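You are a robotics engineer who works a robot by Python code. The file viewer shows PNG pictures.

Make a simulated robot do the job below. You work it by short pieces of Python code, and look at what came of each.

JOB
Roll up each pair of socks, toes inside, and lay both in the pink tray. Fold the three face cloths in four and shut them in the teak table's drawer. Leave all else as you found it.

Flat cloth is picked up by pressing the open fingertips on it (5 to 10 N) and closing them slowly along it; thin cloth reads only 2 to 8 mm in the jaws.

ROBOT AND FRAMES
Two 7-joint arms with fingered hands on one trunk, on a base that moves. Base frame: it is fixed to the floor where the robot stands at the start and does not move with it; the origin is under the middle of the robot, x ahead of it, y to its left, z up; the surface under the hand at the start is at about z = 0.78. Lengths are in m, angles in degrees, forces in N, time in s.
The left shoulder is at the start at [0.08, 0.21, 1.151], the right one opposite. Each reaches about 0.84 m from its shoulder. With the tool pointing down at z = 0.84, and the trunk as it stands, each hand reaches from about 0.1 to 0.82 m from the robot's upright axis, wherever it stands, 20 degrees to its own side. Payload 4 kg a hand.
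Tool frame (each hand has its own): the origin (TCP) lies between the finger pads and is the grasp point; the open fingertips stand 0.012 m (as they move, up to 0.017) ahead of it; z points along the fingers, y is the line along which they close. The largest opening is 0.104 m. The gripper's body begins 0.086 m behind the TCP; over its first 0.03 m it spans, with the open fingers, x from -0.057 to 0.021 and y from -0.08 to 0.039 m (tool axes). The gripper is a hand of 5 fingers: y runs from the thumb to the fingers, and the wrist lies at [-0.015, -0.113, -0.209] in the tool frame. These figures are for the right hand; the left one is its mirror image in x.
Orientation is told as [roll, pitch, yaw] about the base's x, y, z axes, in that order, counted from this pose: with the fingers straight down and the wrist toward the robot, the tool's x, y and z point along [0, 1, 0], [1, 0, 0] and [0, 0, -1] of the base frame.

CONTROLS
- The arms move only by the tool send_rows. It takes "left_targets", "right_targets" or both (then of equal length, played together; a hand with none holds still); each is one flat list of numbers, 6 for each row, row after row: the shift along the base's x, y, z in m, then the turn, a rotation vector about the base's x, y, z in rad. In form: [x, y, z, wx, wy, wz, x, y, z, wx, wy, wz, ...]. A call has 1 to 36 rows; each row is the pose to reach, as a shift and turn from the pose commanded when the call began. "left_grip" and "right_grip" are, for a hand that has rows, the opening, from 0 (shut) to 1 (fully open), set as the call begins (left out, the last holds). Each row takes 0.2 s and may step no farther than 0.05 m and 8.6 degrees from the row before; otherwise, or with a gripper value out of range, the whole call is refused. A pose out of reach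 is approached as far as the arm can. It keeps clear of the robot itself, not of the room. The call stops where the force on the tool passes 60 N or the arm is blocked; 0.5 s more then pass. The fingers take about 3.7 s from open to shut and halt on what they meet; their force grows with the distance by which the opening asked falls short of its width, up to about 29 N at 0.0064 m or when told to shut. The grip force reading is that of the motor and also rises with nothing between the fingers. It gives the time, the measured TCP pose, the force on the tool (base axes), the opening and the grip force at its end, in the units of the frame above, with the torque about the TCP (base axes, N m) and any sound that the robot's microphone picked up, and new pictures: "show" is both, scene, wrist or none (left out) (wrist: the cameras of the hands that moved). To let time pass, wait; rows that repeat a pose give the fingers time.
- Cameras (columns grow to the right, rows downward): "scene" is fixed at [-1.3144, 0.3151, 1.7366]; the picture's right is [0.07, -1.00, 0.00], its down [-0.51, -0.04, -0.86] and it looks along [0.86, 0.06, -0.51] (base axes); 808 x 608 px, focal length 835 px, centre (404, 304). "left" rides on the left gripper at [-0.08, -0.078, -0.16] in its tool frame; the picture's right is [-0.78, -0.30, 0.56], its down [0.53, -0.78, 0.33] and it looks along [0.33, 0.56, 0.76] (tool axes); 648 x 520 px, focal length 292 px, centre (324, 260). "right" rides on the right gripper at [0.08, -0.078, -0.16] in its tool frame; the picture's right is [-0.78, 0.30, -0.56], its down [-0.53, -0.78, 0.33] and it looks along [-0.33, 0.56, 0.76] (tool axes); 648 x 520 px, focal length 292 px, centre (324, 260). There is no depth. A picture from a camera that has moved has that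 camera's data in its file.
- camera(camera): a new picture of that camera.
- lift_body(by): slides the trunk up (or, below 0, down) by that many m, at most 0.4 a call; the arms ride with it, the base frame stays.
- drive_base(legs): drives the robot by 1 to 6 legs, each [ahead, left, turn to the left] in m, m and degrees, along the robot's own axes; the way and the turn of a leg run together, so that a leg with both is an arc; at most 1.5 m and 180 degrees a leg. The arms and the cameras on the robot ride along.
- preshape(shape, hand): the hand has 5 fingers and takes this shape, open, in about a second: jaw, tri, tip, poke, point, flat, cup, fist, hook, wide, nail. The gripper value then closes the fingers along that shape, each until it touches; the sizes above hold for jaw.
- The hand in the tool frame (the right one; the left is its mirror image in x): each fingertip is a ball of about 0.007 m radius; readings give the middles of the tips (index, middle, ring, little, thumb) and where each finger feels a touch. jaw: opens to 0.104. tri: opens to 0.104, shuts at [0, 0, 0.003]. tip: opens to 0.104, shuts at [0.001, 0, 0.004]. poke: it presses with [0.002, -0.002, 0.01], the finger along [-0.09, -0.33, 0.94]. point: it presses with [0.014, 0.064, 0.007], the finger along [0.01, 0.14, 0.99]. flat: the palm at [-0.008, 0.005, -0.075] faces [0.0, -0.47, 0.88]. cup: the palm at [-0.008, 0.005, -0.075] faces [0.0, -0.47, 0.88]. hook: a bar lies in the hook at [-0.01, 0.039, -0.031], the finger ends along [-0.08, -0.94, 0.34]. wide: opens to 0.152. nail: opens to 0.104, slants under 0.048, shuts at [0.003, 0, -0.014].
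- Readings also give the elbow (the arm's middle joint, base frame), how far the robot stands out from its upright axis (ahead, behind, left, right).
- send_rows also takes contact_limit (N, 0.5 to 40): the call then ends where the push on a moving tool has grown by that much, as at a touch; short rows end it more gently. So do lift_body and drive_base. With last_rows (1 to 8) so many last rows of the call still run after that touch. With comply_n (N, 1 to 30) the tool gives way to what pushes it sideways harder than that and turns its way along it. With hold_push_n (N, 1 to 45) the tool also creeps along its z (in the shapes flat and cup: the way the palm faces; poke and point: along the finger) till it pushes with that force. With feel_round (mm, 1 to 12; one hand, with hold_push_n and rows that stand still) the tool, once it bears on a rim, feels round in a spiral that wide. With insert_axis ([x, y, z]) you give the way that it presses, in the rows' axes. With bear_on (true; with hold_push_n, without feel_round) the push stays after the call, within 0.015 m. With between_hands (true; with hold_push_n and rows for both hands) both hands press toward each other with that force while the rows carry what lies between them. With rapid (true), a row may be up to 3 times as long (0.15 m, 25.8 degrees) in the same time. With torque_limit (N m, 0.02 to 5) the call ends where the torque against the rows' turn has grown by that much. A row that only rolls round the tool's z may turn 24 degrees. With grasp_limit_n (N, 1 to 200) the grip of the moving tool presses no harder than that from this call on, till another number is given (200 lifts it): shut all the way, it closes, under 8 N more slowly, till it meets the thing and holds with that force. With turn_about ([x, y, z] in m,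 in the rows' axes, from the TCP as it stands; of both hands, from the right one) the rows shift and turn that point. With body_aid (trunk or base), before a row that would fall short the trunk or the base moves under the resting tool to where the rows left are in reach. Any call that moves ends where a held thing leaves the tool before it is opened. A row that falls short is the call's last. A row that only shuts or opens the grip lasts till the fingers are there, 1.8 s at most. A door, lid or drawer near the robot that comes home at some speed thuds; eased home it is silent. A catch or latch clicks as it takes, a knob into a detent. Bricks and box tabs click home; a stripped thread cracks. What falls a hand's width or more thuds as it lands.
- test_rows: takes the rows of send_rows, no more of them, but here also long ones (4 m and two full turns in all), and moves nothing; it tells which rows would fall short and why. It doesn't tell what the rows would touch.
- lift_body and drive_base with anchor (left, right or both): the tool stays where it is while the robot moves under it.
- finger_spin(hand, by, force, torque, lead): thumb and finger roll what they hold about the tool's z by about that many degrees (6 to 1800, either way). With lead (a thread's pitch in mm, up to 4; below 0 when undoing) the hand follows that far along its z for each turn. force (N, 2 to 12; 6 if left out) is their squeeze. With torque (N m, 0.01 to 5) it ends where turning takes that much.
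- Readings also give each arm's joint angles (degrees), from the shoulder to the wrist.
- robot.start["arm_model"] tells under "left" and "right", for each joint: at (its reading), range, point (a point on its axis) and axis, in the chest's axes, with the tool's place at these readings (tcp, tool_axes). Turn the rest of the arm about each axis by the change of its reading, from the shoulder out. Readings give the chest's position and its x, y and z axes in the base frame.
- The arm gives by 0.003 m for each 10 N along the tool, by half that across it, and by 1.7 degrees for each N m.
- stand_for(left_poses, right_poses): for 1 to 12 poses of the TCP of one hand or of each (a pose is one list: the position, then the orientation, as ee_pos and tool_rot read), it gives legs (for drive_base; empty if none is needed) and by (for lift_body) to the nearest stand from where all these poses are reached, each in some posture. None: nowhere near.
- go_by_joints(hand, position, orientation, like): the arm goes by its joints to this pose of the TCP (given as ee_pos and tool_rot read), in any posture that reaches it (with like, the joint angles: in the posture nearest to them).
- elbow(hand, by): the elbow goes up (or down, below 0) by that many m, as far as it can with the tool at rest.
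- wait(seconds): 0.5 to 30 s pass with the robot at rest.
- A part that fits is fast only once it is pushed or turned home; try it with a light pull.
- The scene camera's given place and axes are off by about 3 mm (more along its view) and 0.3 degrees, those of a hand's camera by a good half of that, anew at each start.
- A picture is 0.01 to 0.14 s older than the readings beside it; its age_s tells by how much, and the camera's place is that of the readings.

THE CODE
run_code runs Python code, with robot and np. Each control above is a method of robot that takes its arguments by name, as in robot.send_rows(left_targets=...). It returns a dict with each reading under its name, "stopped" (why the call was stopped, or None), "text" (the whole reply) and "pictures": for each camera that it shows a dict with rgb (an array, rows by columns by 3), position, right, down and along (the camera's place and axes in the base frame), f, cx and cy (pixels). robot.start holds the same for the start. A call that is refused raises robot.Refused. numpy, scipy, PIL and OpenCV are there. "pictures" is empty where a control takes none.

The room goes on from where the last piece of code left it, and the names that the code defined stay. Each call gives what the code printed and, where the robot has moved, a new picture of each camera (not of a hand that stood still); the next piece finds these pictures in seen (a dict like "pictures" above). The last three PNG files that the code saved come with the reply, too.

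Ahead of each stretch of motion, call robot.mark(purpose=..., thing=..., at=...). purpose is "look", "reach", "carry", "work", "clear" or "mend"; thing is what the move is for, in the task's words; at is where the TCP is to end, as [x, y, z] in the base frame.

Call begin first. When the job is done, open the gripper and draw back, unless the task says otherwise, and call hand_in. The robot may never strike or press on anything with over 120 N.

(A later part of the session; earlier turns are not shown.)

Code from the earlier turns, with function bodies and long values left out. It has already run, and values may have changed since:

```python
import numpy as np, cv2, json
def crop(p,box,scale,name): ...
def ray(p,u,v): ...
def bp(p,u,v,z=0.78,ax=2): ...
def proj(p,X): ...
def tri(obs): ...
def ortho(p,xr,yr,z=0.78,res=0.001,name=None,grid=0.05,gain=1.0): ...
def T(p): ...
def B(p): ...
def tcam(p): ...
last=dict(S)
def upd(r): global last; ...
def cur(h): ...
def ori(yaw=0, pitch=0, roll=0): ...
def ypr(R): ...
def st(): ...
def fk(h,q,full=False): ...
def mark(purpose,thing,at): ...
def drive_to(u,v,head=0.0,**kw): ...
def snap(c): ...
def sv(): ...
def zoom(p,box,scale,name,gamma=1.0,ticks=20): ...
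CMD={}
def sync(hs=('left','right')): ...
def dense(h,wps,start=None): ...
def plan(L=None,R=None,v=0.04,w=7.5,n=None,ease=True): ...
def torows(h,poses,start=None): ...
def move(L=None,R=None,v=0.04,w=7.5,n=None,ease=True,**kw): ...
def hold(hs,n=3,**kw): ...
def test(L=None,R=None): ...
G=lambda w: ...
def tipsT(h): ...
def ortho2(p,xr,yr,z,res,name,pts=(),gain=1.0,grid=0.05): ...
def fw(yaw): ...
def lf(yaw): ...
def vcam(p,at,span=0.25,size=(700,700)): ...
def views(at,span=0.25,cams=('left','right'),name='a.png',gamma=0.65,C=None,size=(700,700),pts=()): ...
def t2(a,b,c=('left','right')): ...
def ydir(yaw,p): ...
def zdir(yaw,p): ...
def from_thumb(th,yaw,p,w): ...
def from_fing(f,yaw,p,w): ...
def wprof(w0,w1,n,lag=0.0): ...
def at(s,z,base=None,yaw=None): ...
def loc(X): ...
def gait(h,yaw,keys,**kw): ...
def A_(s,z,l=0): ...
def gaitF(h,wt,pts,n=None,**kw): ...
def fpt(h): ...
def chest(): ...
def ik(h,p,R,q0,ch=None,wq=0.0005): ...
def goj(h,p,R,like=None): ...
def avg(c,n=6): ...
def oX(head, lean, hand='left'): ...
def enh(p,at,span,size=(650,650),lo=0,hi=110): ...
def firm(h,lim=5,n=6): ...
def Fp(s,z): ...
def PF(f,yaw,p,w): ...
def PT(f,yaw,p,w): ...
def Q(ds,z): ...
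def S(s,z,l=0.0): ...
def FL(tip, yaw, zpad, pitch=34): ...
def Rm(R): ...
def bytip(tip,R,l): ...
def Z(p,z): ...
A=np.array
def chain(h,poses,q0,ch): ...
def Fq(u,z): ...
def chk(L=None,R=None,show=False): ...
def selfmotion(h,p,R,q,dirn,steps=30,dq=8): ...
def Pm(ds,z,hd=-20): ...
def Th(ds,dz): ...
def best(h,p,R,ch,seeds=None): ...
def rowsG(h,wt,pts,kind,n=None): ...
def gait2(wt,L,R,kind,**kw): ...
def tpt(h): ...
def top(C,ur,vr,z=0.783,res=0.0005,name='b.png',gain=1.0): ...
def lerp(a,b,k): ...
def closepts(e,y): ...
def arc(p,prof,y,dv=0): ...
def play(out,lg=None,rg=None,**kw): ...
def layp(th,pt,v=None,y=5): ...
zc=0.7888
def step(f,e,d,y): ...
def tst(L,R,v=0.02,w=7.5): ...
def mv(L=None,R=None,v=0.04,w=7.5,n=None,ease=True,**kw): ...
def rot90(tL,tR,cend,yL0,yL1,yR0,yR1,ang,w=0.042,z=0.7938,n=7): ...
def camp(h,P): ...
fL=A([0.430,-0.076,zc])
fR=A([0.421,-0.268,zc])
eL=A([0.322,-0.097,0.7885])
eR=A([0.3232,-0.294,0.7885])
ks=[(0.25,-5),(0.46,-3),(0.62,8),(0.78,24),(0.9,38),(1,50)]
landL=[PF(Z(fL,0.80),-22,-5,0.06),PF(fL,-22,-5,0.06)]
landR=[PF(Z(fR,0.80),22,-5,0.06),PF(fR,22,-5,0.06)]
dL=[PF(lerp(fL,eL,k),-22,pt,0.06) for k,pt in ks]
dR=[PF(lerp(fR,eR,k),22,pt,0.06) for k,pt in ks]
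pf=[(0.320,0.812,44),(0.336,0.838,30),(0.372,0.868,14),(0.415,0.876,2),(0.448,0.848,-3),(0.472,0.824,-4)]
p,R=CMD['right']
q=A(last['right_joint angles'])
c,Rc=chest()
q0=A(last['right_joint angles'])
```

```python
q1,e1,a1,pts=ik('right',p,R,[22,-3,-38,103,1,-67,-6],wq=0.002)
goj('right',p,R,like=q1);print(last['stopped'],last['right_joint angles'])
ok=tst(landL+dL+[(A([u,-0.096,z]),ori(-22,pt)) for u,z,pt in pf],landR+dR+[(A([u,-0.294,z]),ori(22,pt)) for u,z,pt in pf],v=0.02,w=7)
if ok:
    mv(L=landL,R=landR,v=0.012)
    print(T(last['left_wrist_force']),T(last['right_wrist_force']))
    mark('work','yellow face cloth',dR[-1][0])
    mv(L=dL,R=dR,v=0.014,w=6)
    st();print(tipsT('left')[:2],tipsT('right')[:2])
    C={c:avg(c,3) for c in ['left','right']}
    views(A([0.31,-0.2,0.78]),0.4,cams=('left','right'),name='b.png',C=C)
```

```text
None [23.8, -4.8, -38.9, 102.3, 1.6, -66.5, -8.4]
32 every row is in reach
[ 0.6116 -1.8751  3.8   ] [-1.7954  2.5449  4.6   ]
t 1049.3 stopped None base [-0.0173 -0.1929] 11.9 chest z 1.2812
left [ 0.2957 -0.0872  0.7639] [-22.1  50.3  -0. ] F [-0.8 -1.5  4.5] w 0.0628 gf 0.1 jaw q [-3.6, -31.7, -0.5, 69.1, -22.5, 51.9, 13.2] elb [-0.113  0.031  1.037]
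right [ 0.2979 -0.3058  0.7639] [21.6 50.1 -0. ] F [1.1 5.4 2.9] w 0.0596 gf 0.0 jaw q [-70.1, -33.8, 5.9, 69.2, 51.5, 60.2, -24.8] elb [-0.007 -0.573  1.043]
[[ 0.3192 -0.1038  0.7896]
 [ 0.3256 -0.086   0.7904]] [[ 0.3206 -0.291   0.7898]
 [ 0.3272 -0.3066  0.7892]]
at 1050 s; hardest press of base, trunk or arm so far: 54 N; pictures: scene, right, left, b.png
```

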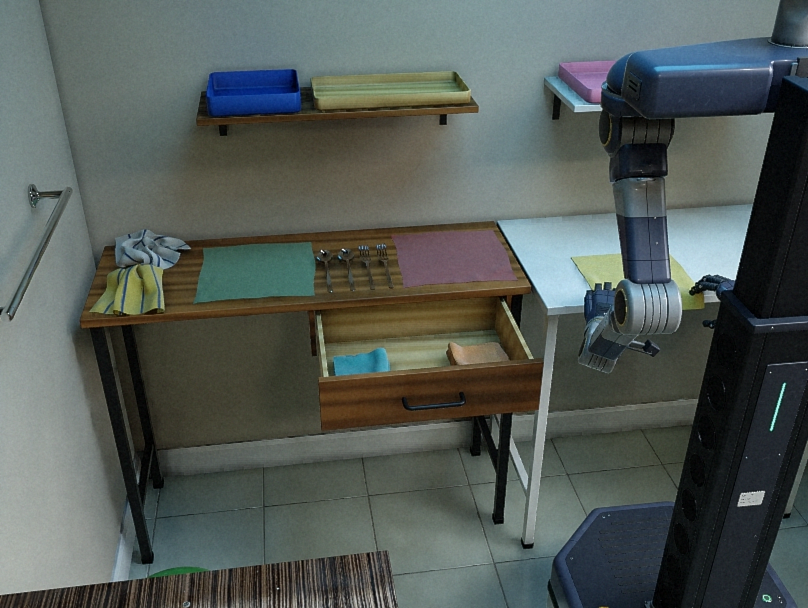

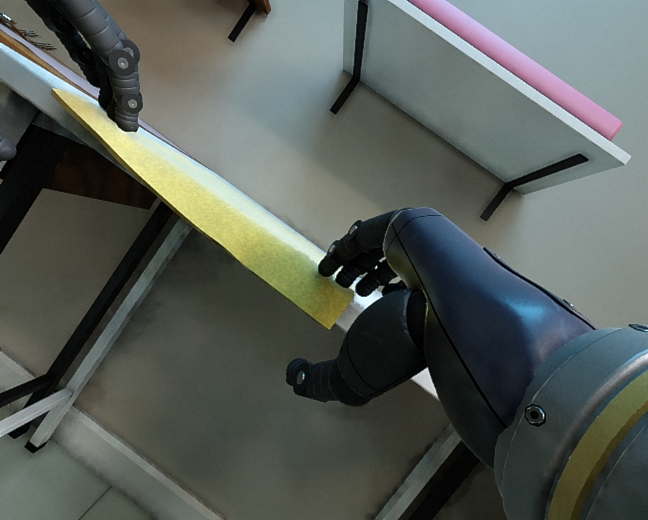

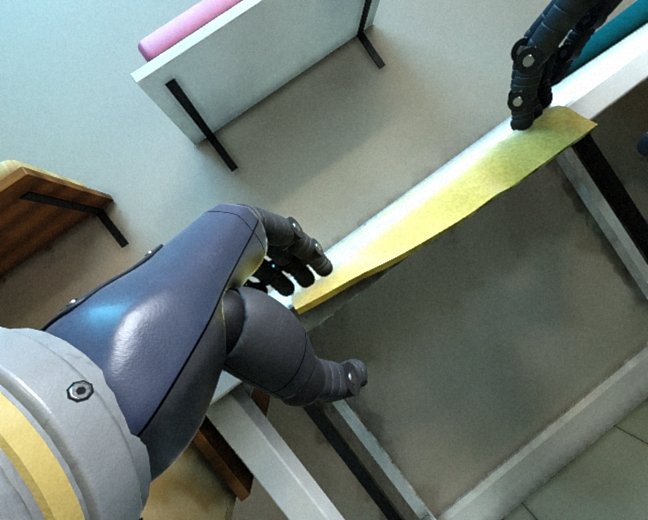

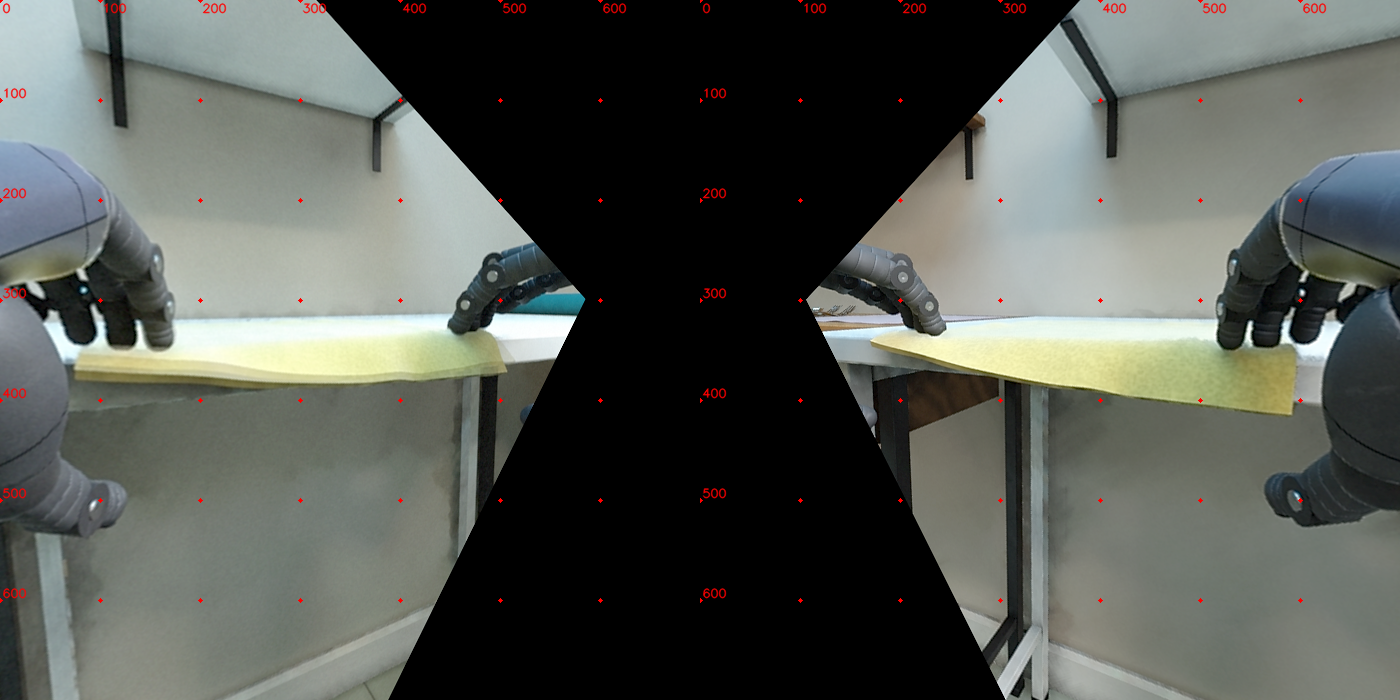

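```python
C={c:avg(c,3) for c in ['left','right']}
views(A([0.31,-0.2,0.78]),0.4,cams=('left','right'),name='b.png',C=C)
print(tipsT('left')[4],tipsT('right')[4])
```

```text
[ 0.2748 -0.0794  0.7324] [ 0.2762 -0.3139  0.732 ]
at 1050 s; hardest press of base, trunk or arm so far: 54 N; pictures: b.png
```

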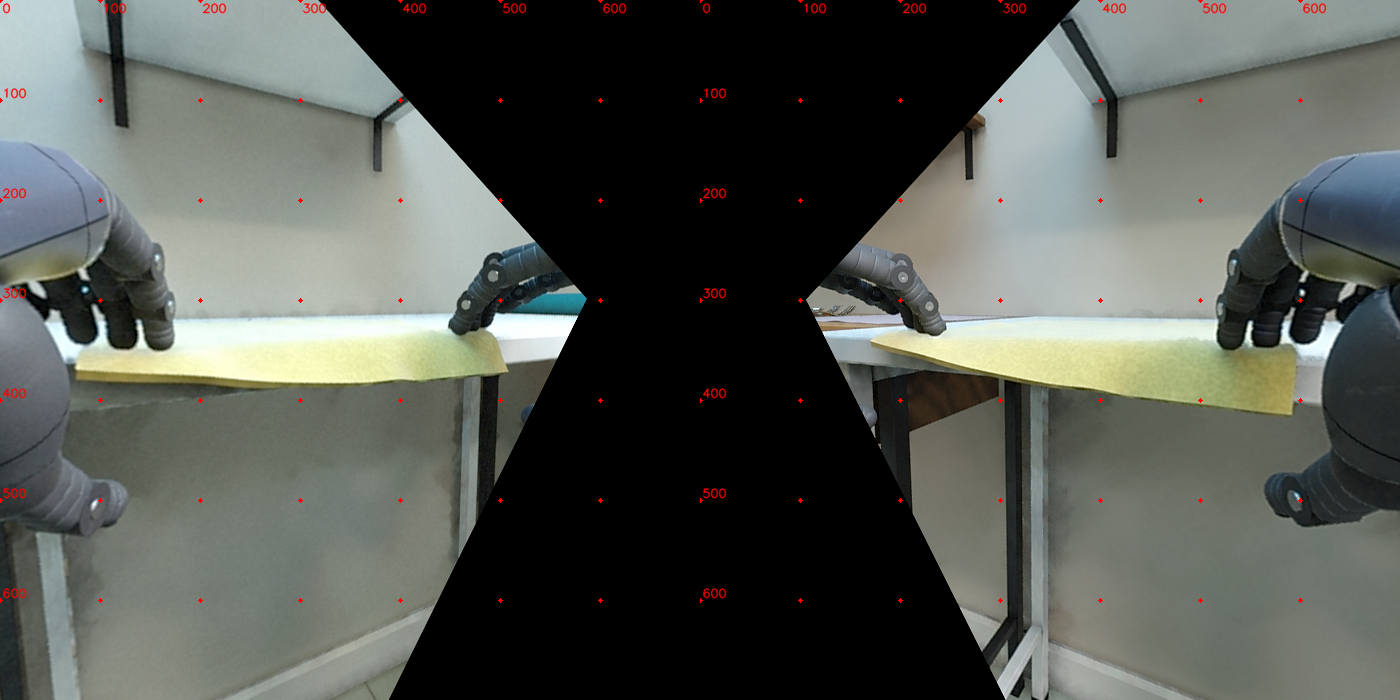

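```python
t2((76,375),(171,341));t2((506,371),(592,413))
def cp(e,y,pts): return [(e-0.001*k*fw(y)+A([0,0,dz]),pt,y) for k,dz,pt in pts]
cR=cp(eR,22,[(0,0,62),(0,0,68),(0,0,69),(0.5,0,67),(1.5,0.0005,63),(3,0.002,58),(4,0.004,55)])
cL=cp(eL,-22,[(0,0,54),(0,0,57),(0,0,58),(1,0,57),(2,0.0005,56),(3,0.002,55),(4,0.004,54)])
n=max(len(rowsG('left',0.0,cL,'f')),len(rowsG('right',0.0,cR,'f')));print(n)
rr=rowsG('right',0.0,cR,'f',n);ws_=wprof(last['right_width'],0,n,0.05)
for (p_,R_),w__ in zip(rr,ws_): print(round(w__,3),(p_+R_@A([0,-w__/2-0.0075,0.003])).round(3))
print(robot.test_rows(left_targets=torows('left',rowsG('left',0.0,cL,'f',n)),right_targets=torows('right',rr))['text'][:200])
```

```text
[ 0.2973 -0.0709  0.7796] err 0.0013
[ 0.304  -0.3194  0.7593] err 0.0001
13
0.055 [ 0.286 -0.309  0.73 ]
0.05 [ 0.295 -0.306  0.732]
0.044 [ 0.3   -0.303  0.735]
0.039 [ 0.304 -0.302  0.739]
0.033 [ 0.306 -0.301  0.744]
0.027 [ 0.308 -0.3    0.749]
0.022 [ 0.309 -0.3    0.755]
0.016 [ 0.31  -0.299  0.761]
0.011 [ 0.311 -0.299  0.766]
0.005 [ 0.311 -0.299  0.773]
0.0 [ 0.312 -0.298  0.778]
0.0 [ 0.312 -0.299  0.779]
0.0 [ 0.311 -0.299  0.781]
every row is in reach
left fingertips at the last pose, as now bent (base frame): [[0.346, -0.033, 0.816], [0.349, -0.016, 0.816], [0.35, 0.001, 0.819], [0.344, 0.016, 0.828], [0.304, -0.02, 0.756]]
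r
at 1050 s; hardest press of base, trunk or arm so far: 54 N; pictures: scene
```

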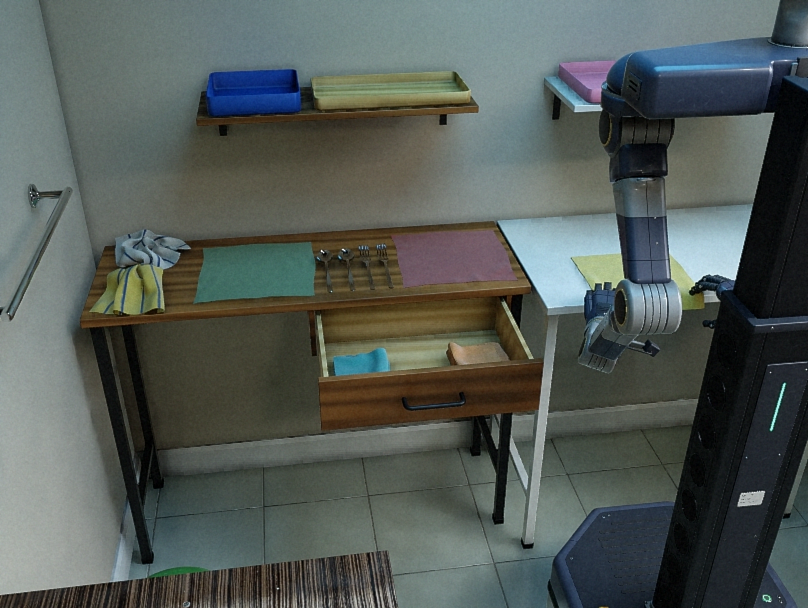

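```python
cR=cp(eR,22,[(-1.5,0,62),(-3,0,68),(-3,0,68),(-1.5,0,66),(1,0.0005,62),(3,0.002,58),(4,0.004,55)])
mark('reach','yellow face cloth',eR)
gait2(0.0,cL,cR,'f',grasp_limit_n=12);firm('left');firm('right')
st()
C={c:avg(c,3) for c in ['left','right']}
views(A([0.31,-0.2,0.79]),0.4,cams=('left','right'),name='b.png',C=C)
```

```text
left grip 11.9 0.0 [[-0.0064, 0.0053, 0.0052], [0.0119, 0.0059, 0.0057], [0.028, 0.0007, -0.0002], [0.0421, 0.002, -0.0116], [-0.0003, -0.0099, 0.0037]]
right grip 11.6 0.0 [[0.006, 0.0055, 0.005], [-0.0105, 0.0062, 0.0054], [-0.0264, 0.0, 0.0001], [-0.0425, 0.0016, -0.0124], [0.0002, -0.0093, 0.0045]]
t 1053.5 stopped None base [-0.0173 -0.1929] 11.9 chest z 1.2814
left [ 0.3107 -0.0931  0.7895] [-22.1  54.3   0. ] F [-1.9 -1.5  1. ] w 0.0 gf 11.9 jaw q [-3.5, -31.3, -1.3, 71.5, -21.6, 53.0, 13.1] elb [-0.111  0.031  1.035]
right [ 0.3121 -0.2989  0.7897] [21.9 54.8 -0. ] F [1.9 5.9 1. ] w 0.0 gf 11.6 jaw q [-71.1, -33.5, 7.9, 70.9, 49.4, 62.1, -24.5] elb [-0.004 -0.572  1.042]
at 1054 s; hardest press of base, trunk or arm so far: 54 N; pictures: scene, right, left, b.png
```

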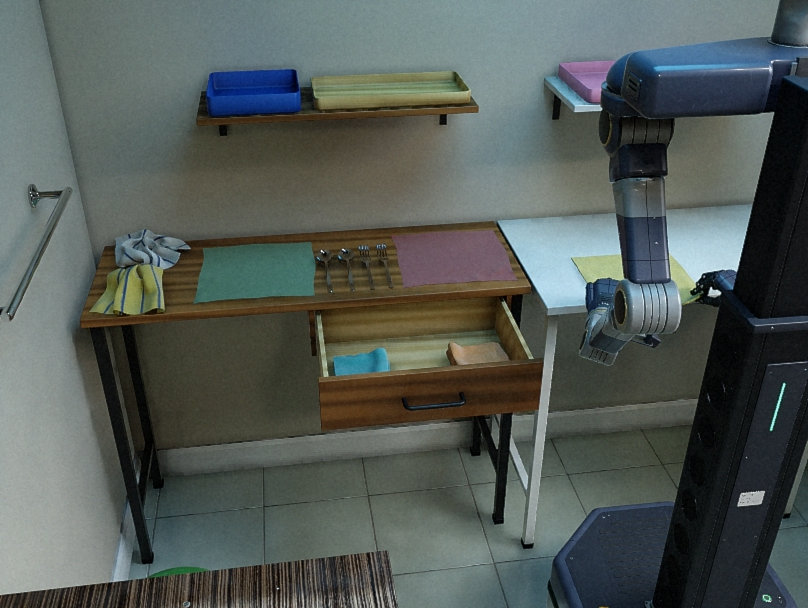

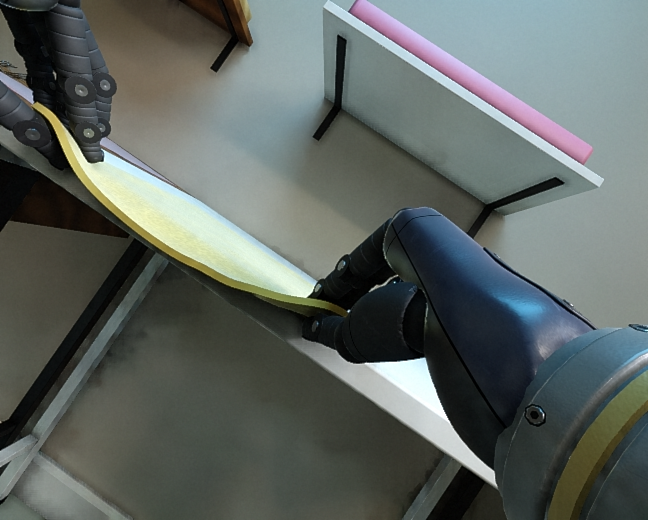

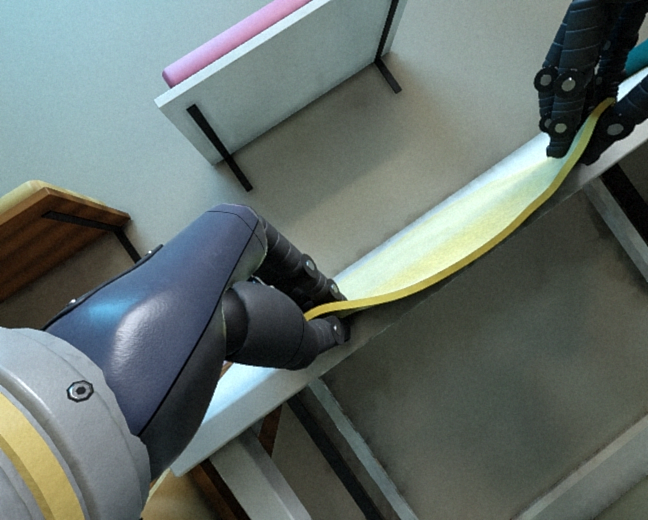

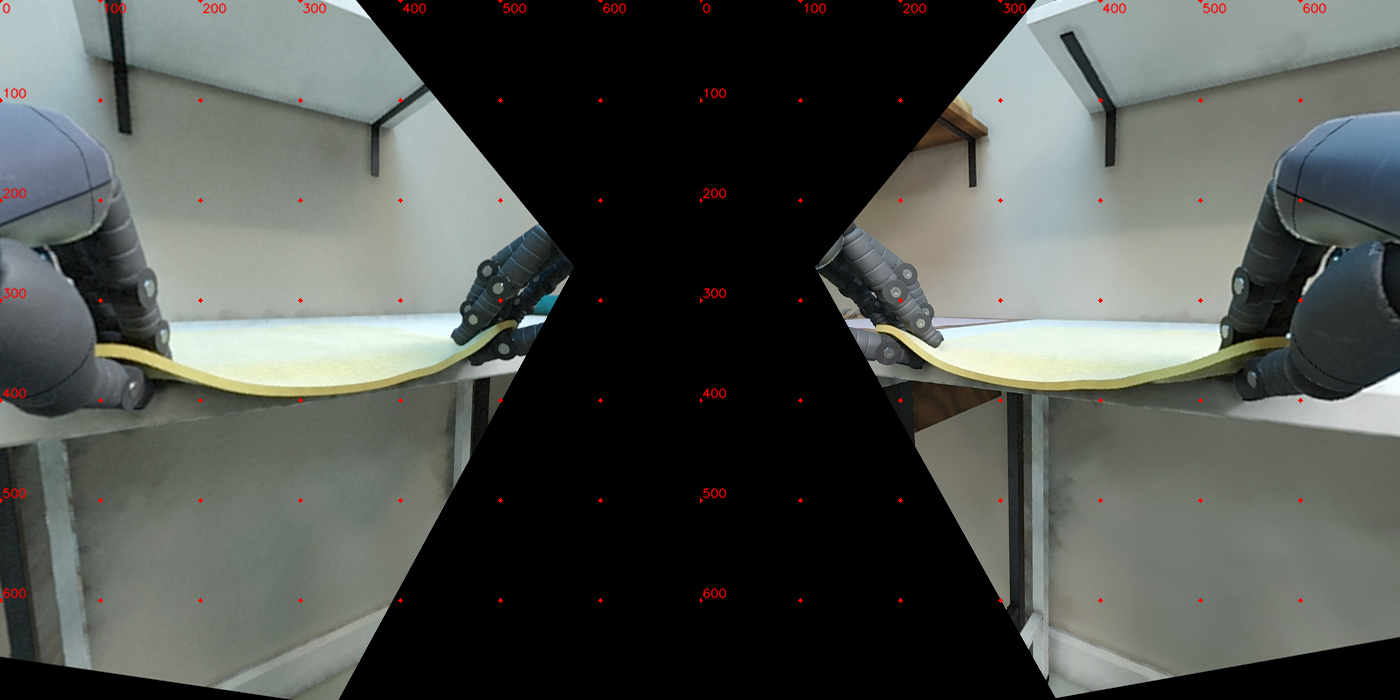

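```python
vL,vR=CMD['left'][0][1],CMD['right'][0][1]
pf=[(0.320,0.812,44),(0.336,0.838,30),(0.372,0.868,14),(0.418,0.880,2),(0.455,0.852,-3),(0.480,0.826,-4)]
Ll=[(A([u,vL,z]),ori(-22,pt)) for u,z,pt in pf];Rr=[(A([u,vR+0.001,z]),ori(22,pt)) for u,z,pt in pf]
mark('work','yellow face cloth',Rr[-1][0])
mv(L=Ll,R=Rr,v=0.018)
st()
C={c:avg(c,3) for c in ['left','right','scene']}
top({'left':C['left'],'right':C['right']},(0.36,0.60),(-0.36,-0.02),z=0.784,res=0.0005)
```

```text
t 1058.1 stopped None base [-0.0173 -0.1929] 11.9 chest z 1.2813
left [ 0.48   -0.0926  0.8262] [-22.3  -3.8   0.1] F [ 1.5 -1.7  1. ] w 0.0 gf 12.1 jaw q [-60.5, 22.0, 67.4, 86.1, -3.5, -65.6, -31.9] elb [ 0.097 -0.083  1.   ]
right [ 0.4805 -0.2979  0.8264] [21.8 -3.9 -0.1] F [-2.9  4.6  1. ] w 0.0 gf 11.9 jaw q [2.3, 12.3, -14.3, 85.7, 9.0, -64.9, -11.2] elb [ 0.104 -0.409  0.984]
at 1059 s; hardest press of base, trunk or arm so far: 54 N; pictures: scene, right, left, b.png
```

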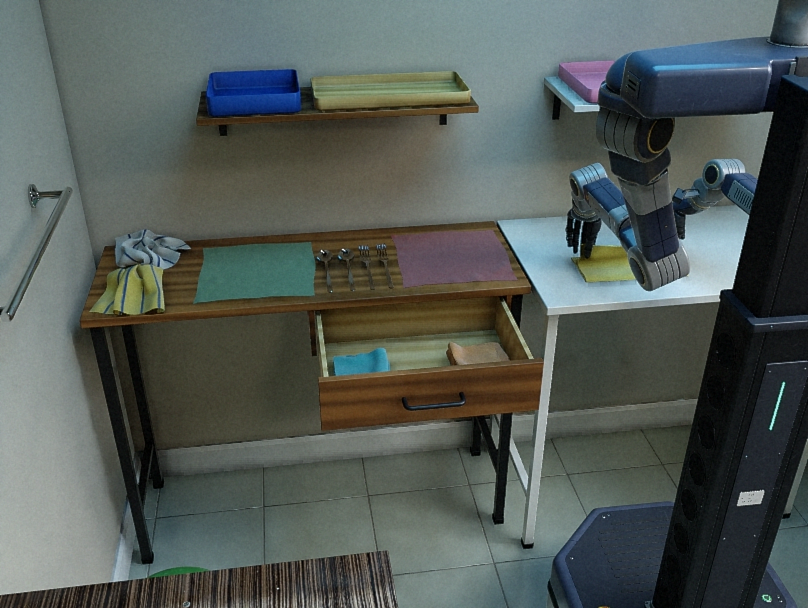

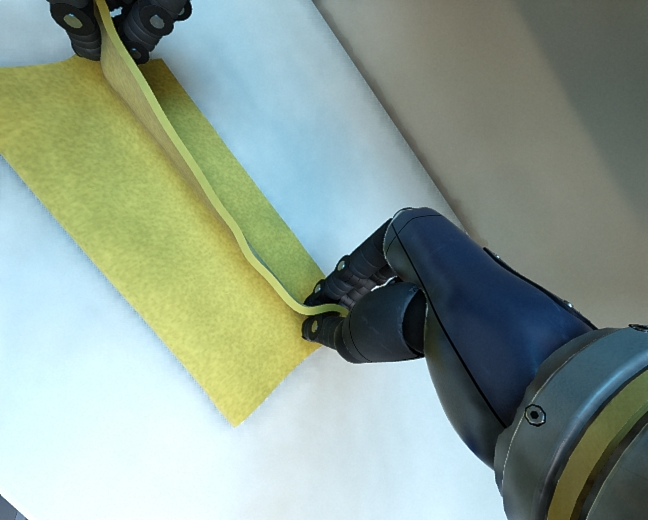

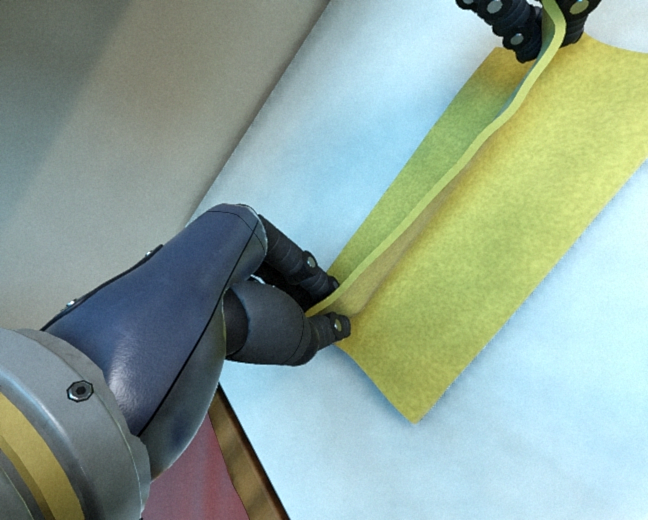

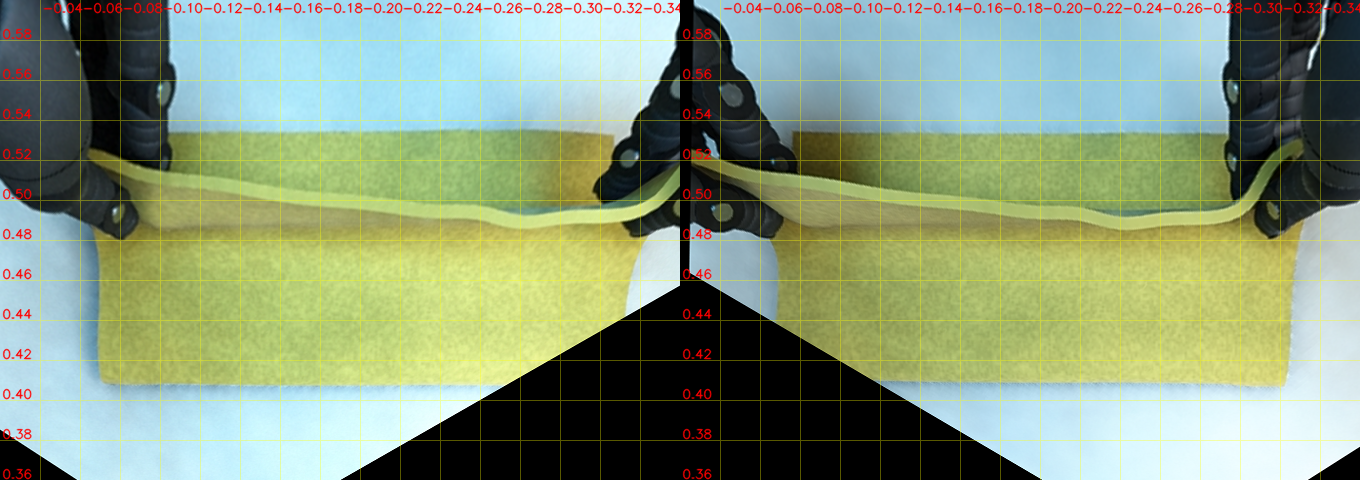

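```python
st()
assert abs(cur('left')[0][0]-0.48)<0.005 and last['left_grasp_force']>8
vL,vR=CMD['left'][0][1]-0.004,CMD['right'][0][1]-0.002
Ll=[(A([0.493,vL+0.001,0.812]),ori(-22,-4)),(A([0.501,vL,0.802]),ori(-22,0))];Rr=[(A([0.492,vR+0.001,0.812]),ori(22,-4)),(A([0.499,vR,0.802]),ori(22,0))]
mark('work','yellow face cloth',Rr[-1][0])
mv(L=Ll,R=Rr,v=0.012)
pL,RL=CMD['left'];pR,RR=CMD['right']
mark('clear','yellow face cloth',pR+A([0.02,0,0]))
play({'left':[(pL+A([0.001*k,0,-0.0007*k]),ori(-22,2*k)) for k in (1,2,3)],'right':[(pR+A([0.001*k,0,-0.0007*k]),ori(22,2*k)) for k in (1,2,3)]},lg=G(0.016),rg=G(0.016),grasp_limit_n=200)
print(last['left_width'],last['right_width'])
tL,tR=tpt('left'),tpt('right');print(tL,tR)
gait2(0.042,[(Z(tL,0.7942),11,-22),(Z(tL,0.7938),16,-22)],[(Z(tR,0.7942),11,22),(Z(tR,0.7938),16,22)],'t')
st();print(tipsT('left')[4],tipsT('right')[4])
C={c:avg(c,3) for c in ['left','right','scene']}
top({'left':C['left'],'right':C['right']},(0.38,0.60),(-0.36,-0.02),z=0.786,res=0.0005)
```

```text
t 1058.1 stopped None base [-0.0173 -0.1929] 11.9 chest z 1.2813
left [ 0.48   -0.0926  0.8262] [-22.3  -3.8   0.1] F [ 1.5 -1.7  1. ] w 0.0 gf 12.1 jaw q [-60.5, 22.0, 67.4, 86.1, -3.5, -65.6, -31.9] elb [ 0.097 -0.083  1.   ]
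right [ 0.4805 -0.2979  0.8264] [21.8 -3.9 -0.1] F [-2.9  4.6  1. ] w 0.0 gf 11.9 jaw q [2.3, 12.3, -14.3, 85.7, 9.0, -64.9, -11.2] elb [ 0.104 -0.409  0.984]
0.0162 0.0168
[ 0.4899 -0.0909  0.7953] [ 0.4876 -0.3051  0.7953]
t 1063.8 stopped None base [-0.0174 -0.1929] 11.9 chest z 1.2812
left [ 0.5134 -0.1002  0.8049] [-21.9  15.9  -0.3] F [-1.7 -1.7  3.3] w 0.0433 gf 0.1 jaw q [-65.1, 10.1, 67.5, 80.5, 21.1, -37.8, -38.9] elb [ 0.064 -0.03   0.985]
right [ 0.5123 -0.2958  0.8058] [21.7 15.8 -0.3] F [-2.7  2.5  2.6] w 0.0439 gf 0.1 jaw q [5.5, 4.8, -12.9, 80.7, 21.5, -35.2, -26.3] elb [ 0.063 -0.406  0.981]
[ 0.4882 -0.0902  0.7942] [ 0.4849 -0.3084  0.7935]
at 1064 s; hardest press of base, trunk or arm so far: 54 N; pictures: scene, right, left, b.png
```

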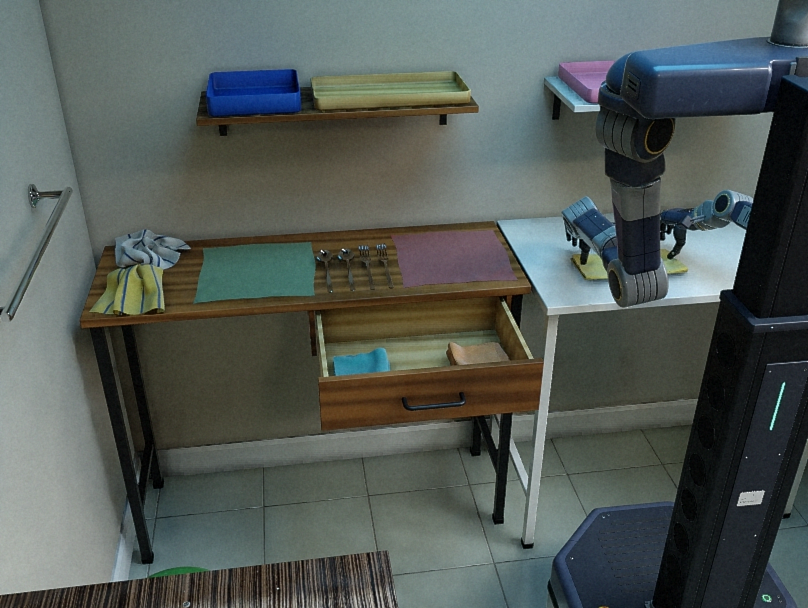

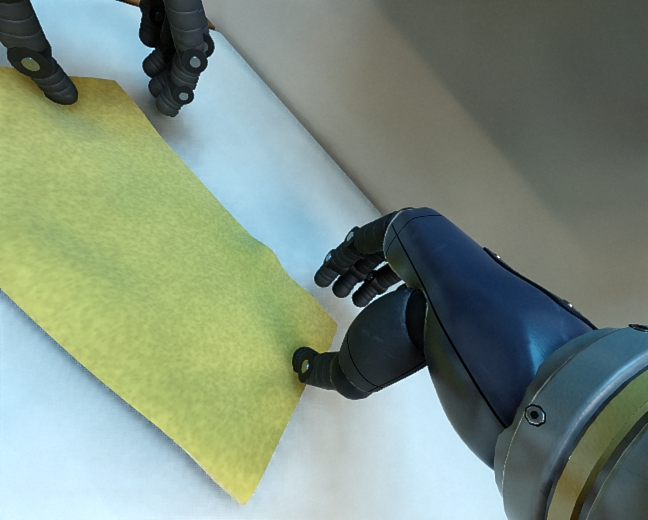

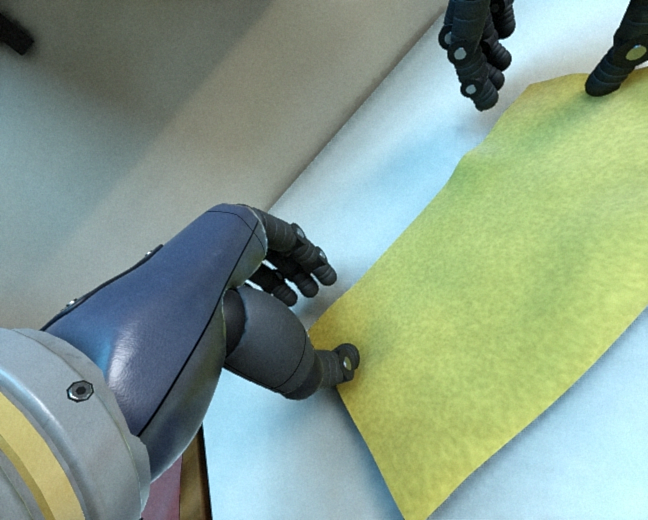

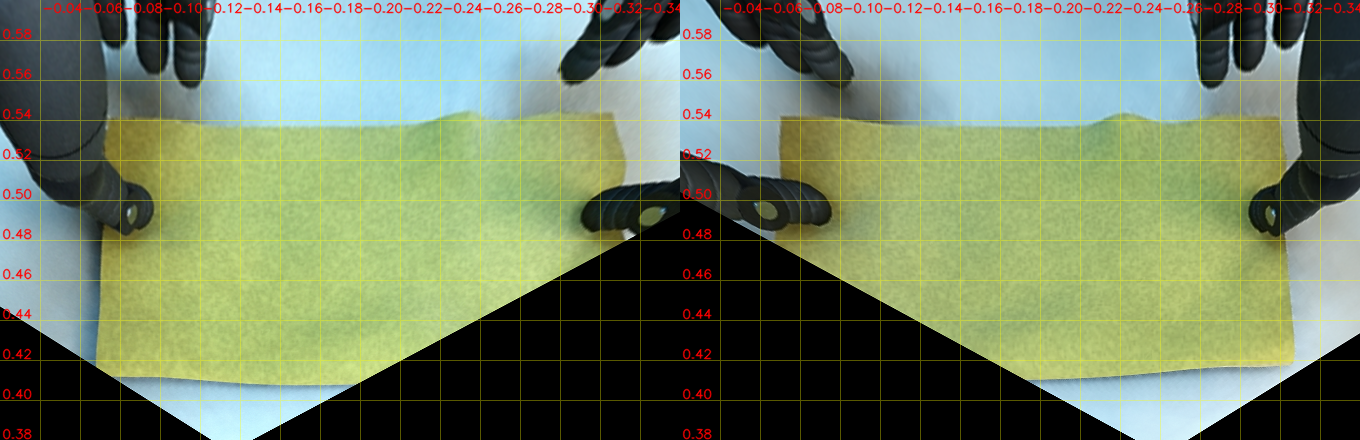

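```python
tL,tR=tpt('left'),tpt('right');print(tL,tR)
d=(tL-tR)/np.linalg.norm(tL-tR)
Ll,Rr=rot90(tL-0.001*d,tR+0.001*d,(0.452,-0.165),-22,5,22,82,92,w=0.043)
mark('work','yellow face cloth',Rr[-1][0])
mv(L=Ll,R=Rr,v=0.014,w=5)
st();print(tipsT('left')[4],tipsT('right')[4])
C={c:avg(c,3) for c in ['left','right','scene']}
top({'left':C['left'],'right':C['right']},(0.28,0.62),(-0.34,-0.04),z=0.787,res=0.0005)
```

```text
[ 0.4893 -0.0907  0.7936] [ 0.4868 -0.3055  0.7935]
t 1068.1 stopped None base [-0.0173 -0.1929] 11.9 chest z 1.2815
left [ 0.3725 -0.1642  0.8051] [ 4.7 16.   0.1] F [1.1 0.4 3.4] w 0.0428 gf 0.0 jaw q [-66.6, -9.8, 12.4, 93.2, -49.2, -61.9, 75.8] elb [0.03  0.081 0.989]
right [ 0.5625 -0.1352  0.8052] [81.9 15.5 -0.1] F [-0.4 -0.1  2.9] w 0.0412 gf 0.0 jaw q [-9.3, 50.9, -15.7, 16.5, 72.3, -59.2, -97.1] elb [ 0.278 -0.372  1.077]
[ 0.3455 -0.1665  0.7943] [ 0.559  -0.161   0.7945]
at 1068 s; hardest press of base, trunk or arm so far: 54 N; pictures: scene, right, left, b.png
```

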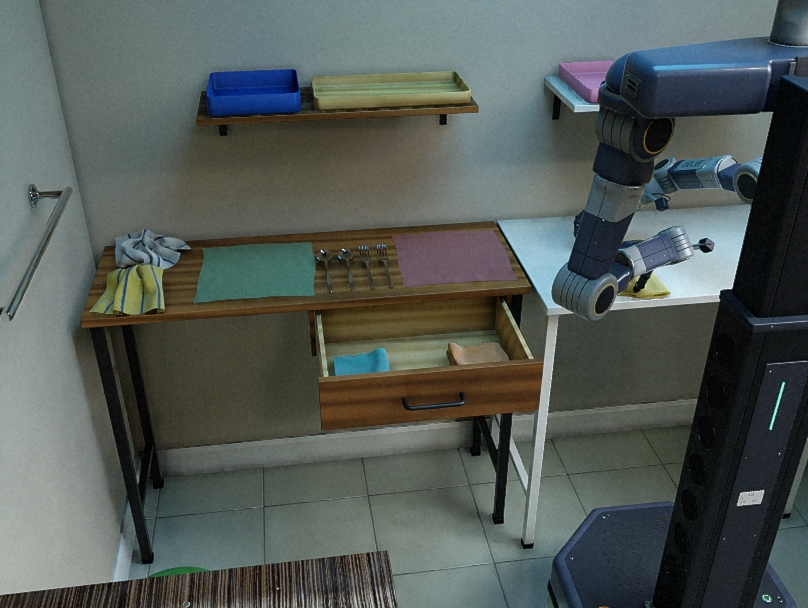

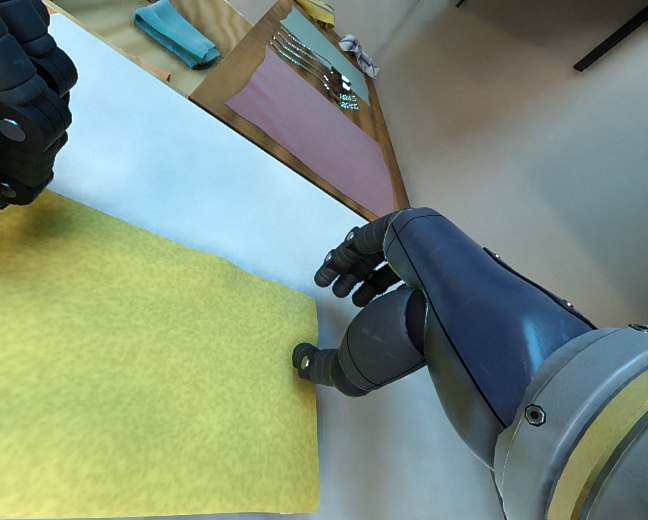

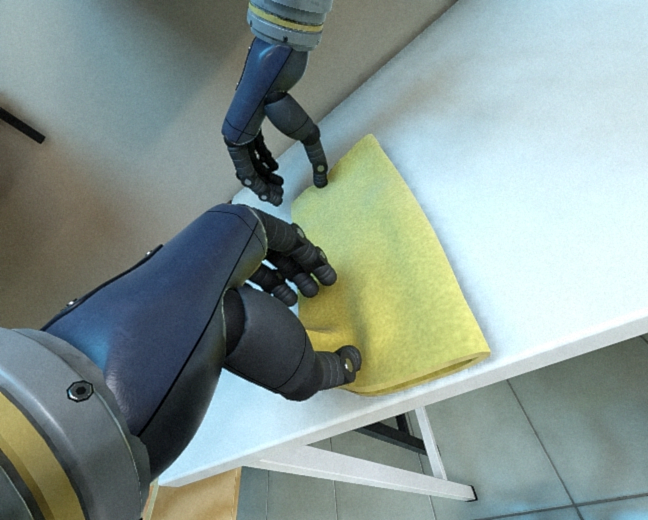

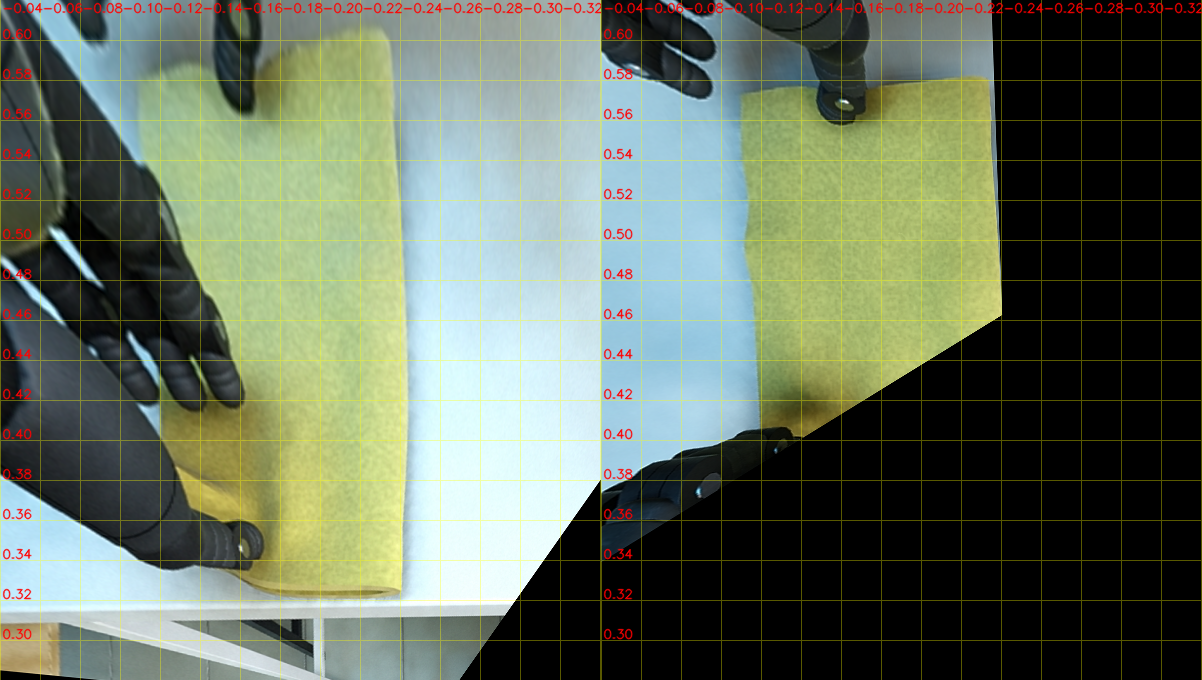

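```python
tL,tR=tpt('left'),tpt('right')
f=A([0.362,-0.184,0.7925]);y2=-5
Ll=[PT(Z(tL,0.818),5,16,0.045),PT(Z(tL-A([0.008,0.002,0]),0.838),3,17,0.05),PF(Z(f+A([0.018,0.003,0]),0.852),-1,22,0.06),PF(Z(f,0.835),y2,27,0.06),PF(Z(f,0.82),y2,30,0.06)]
Rr=[PT(Z(tR,0.818),82,16,0.042),PT(Z(tR-A([0.006,0.01,0]),0.838),82,16,0.042),(A([0.525,-0.23,0.858]),ori(81,17)),(A([0.485,-0.34,0.856]),ori(79,17)),(A([0.47,-0.40,0.85]),ori(78,17))]
mark('reach','yellow face cloth',PF(f,y2,30,0.06)[0])
mv(L=Ll,R=Rr,v=0.022,lg=G(0.06))
st();print(tipsT('left'))
C={c:avg(c,3) for c in ['left','right','scene']}
views(A([0.38,-0.17,0.79]),0.22,cams=('left','right'),name='a.png',C=C)
top({'left':C['left'],'right':C['right']},(0.28,0.62),(-0.34,-0.04),z=0.787,res=0.0005)
```

```text
t 1072.9 stopped None base [-0.0173 -0.1929] 11.9 chest z 1.2817
left [ 0.3281 -0.1806  0.804 ] [-5.1 29.9  0.1] F [-0.3 -2.2 -0.2] w 0.0607 gf 0.1 jaw q [-74.9, -18.4, 4.1, 90.3, -71.7, -61.4, 98.7] elb [0.031 0.128 1.003]
right [ 0.4703 -0.3997  0.8499] [78.  16.8 -0.2] F [0.1 4.4 0.2] w 0.0407 gf 0.2 jaw q [32.0, 28.5, -15.8, 60.5, 60.9, -94.1, -95.8] elb [ 0.162 -0.474  1.009]
[[ 0.3615 -0.1897  0.8194]
 [ 0.3631 -0.1723  0.8187]
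 [ 0.3631 -0.1554  0.8221]
 [ 0.3597 -0.1411  0.8343]
 [ 0.2954 -0.1786  0.7819]]
at 1073 s; hardest press of base, trunk or arm so far: 54 N; pictures: scene, right, left, a.png, b.png
```

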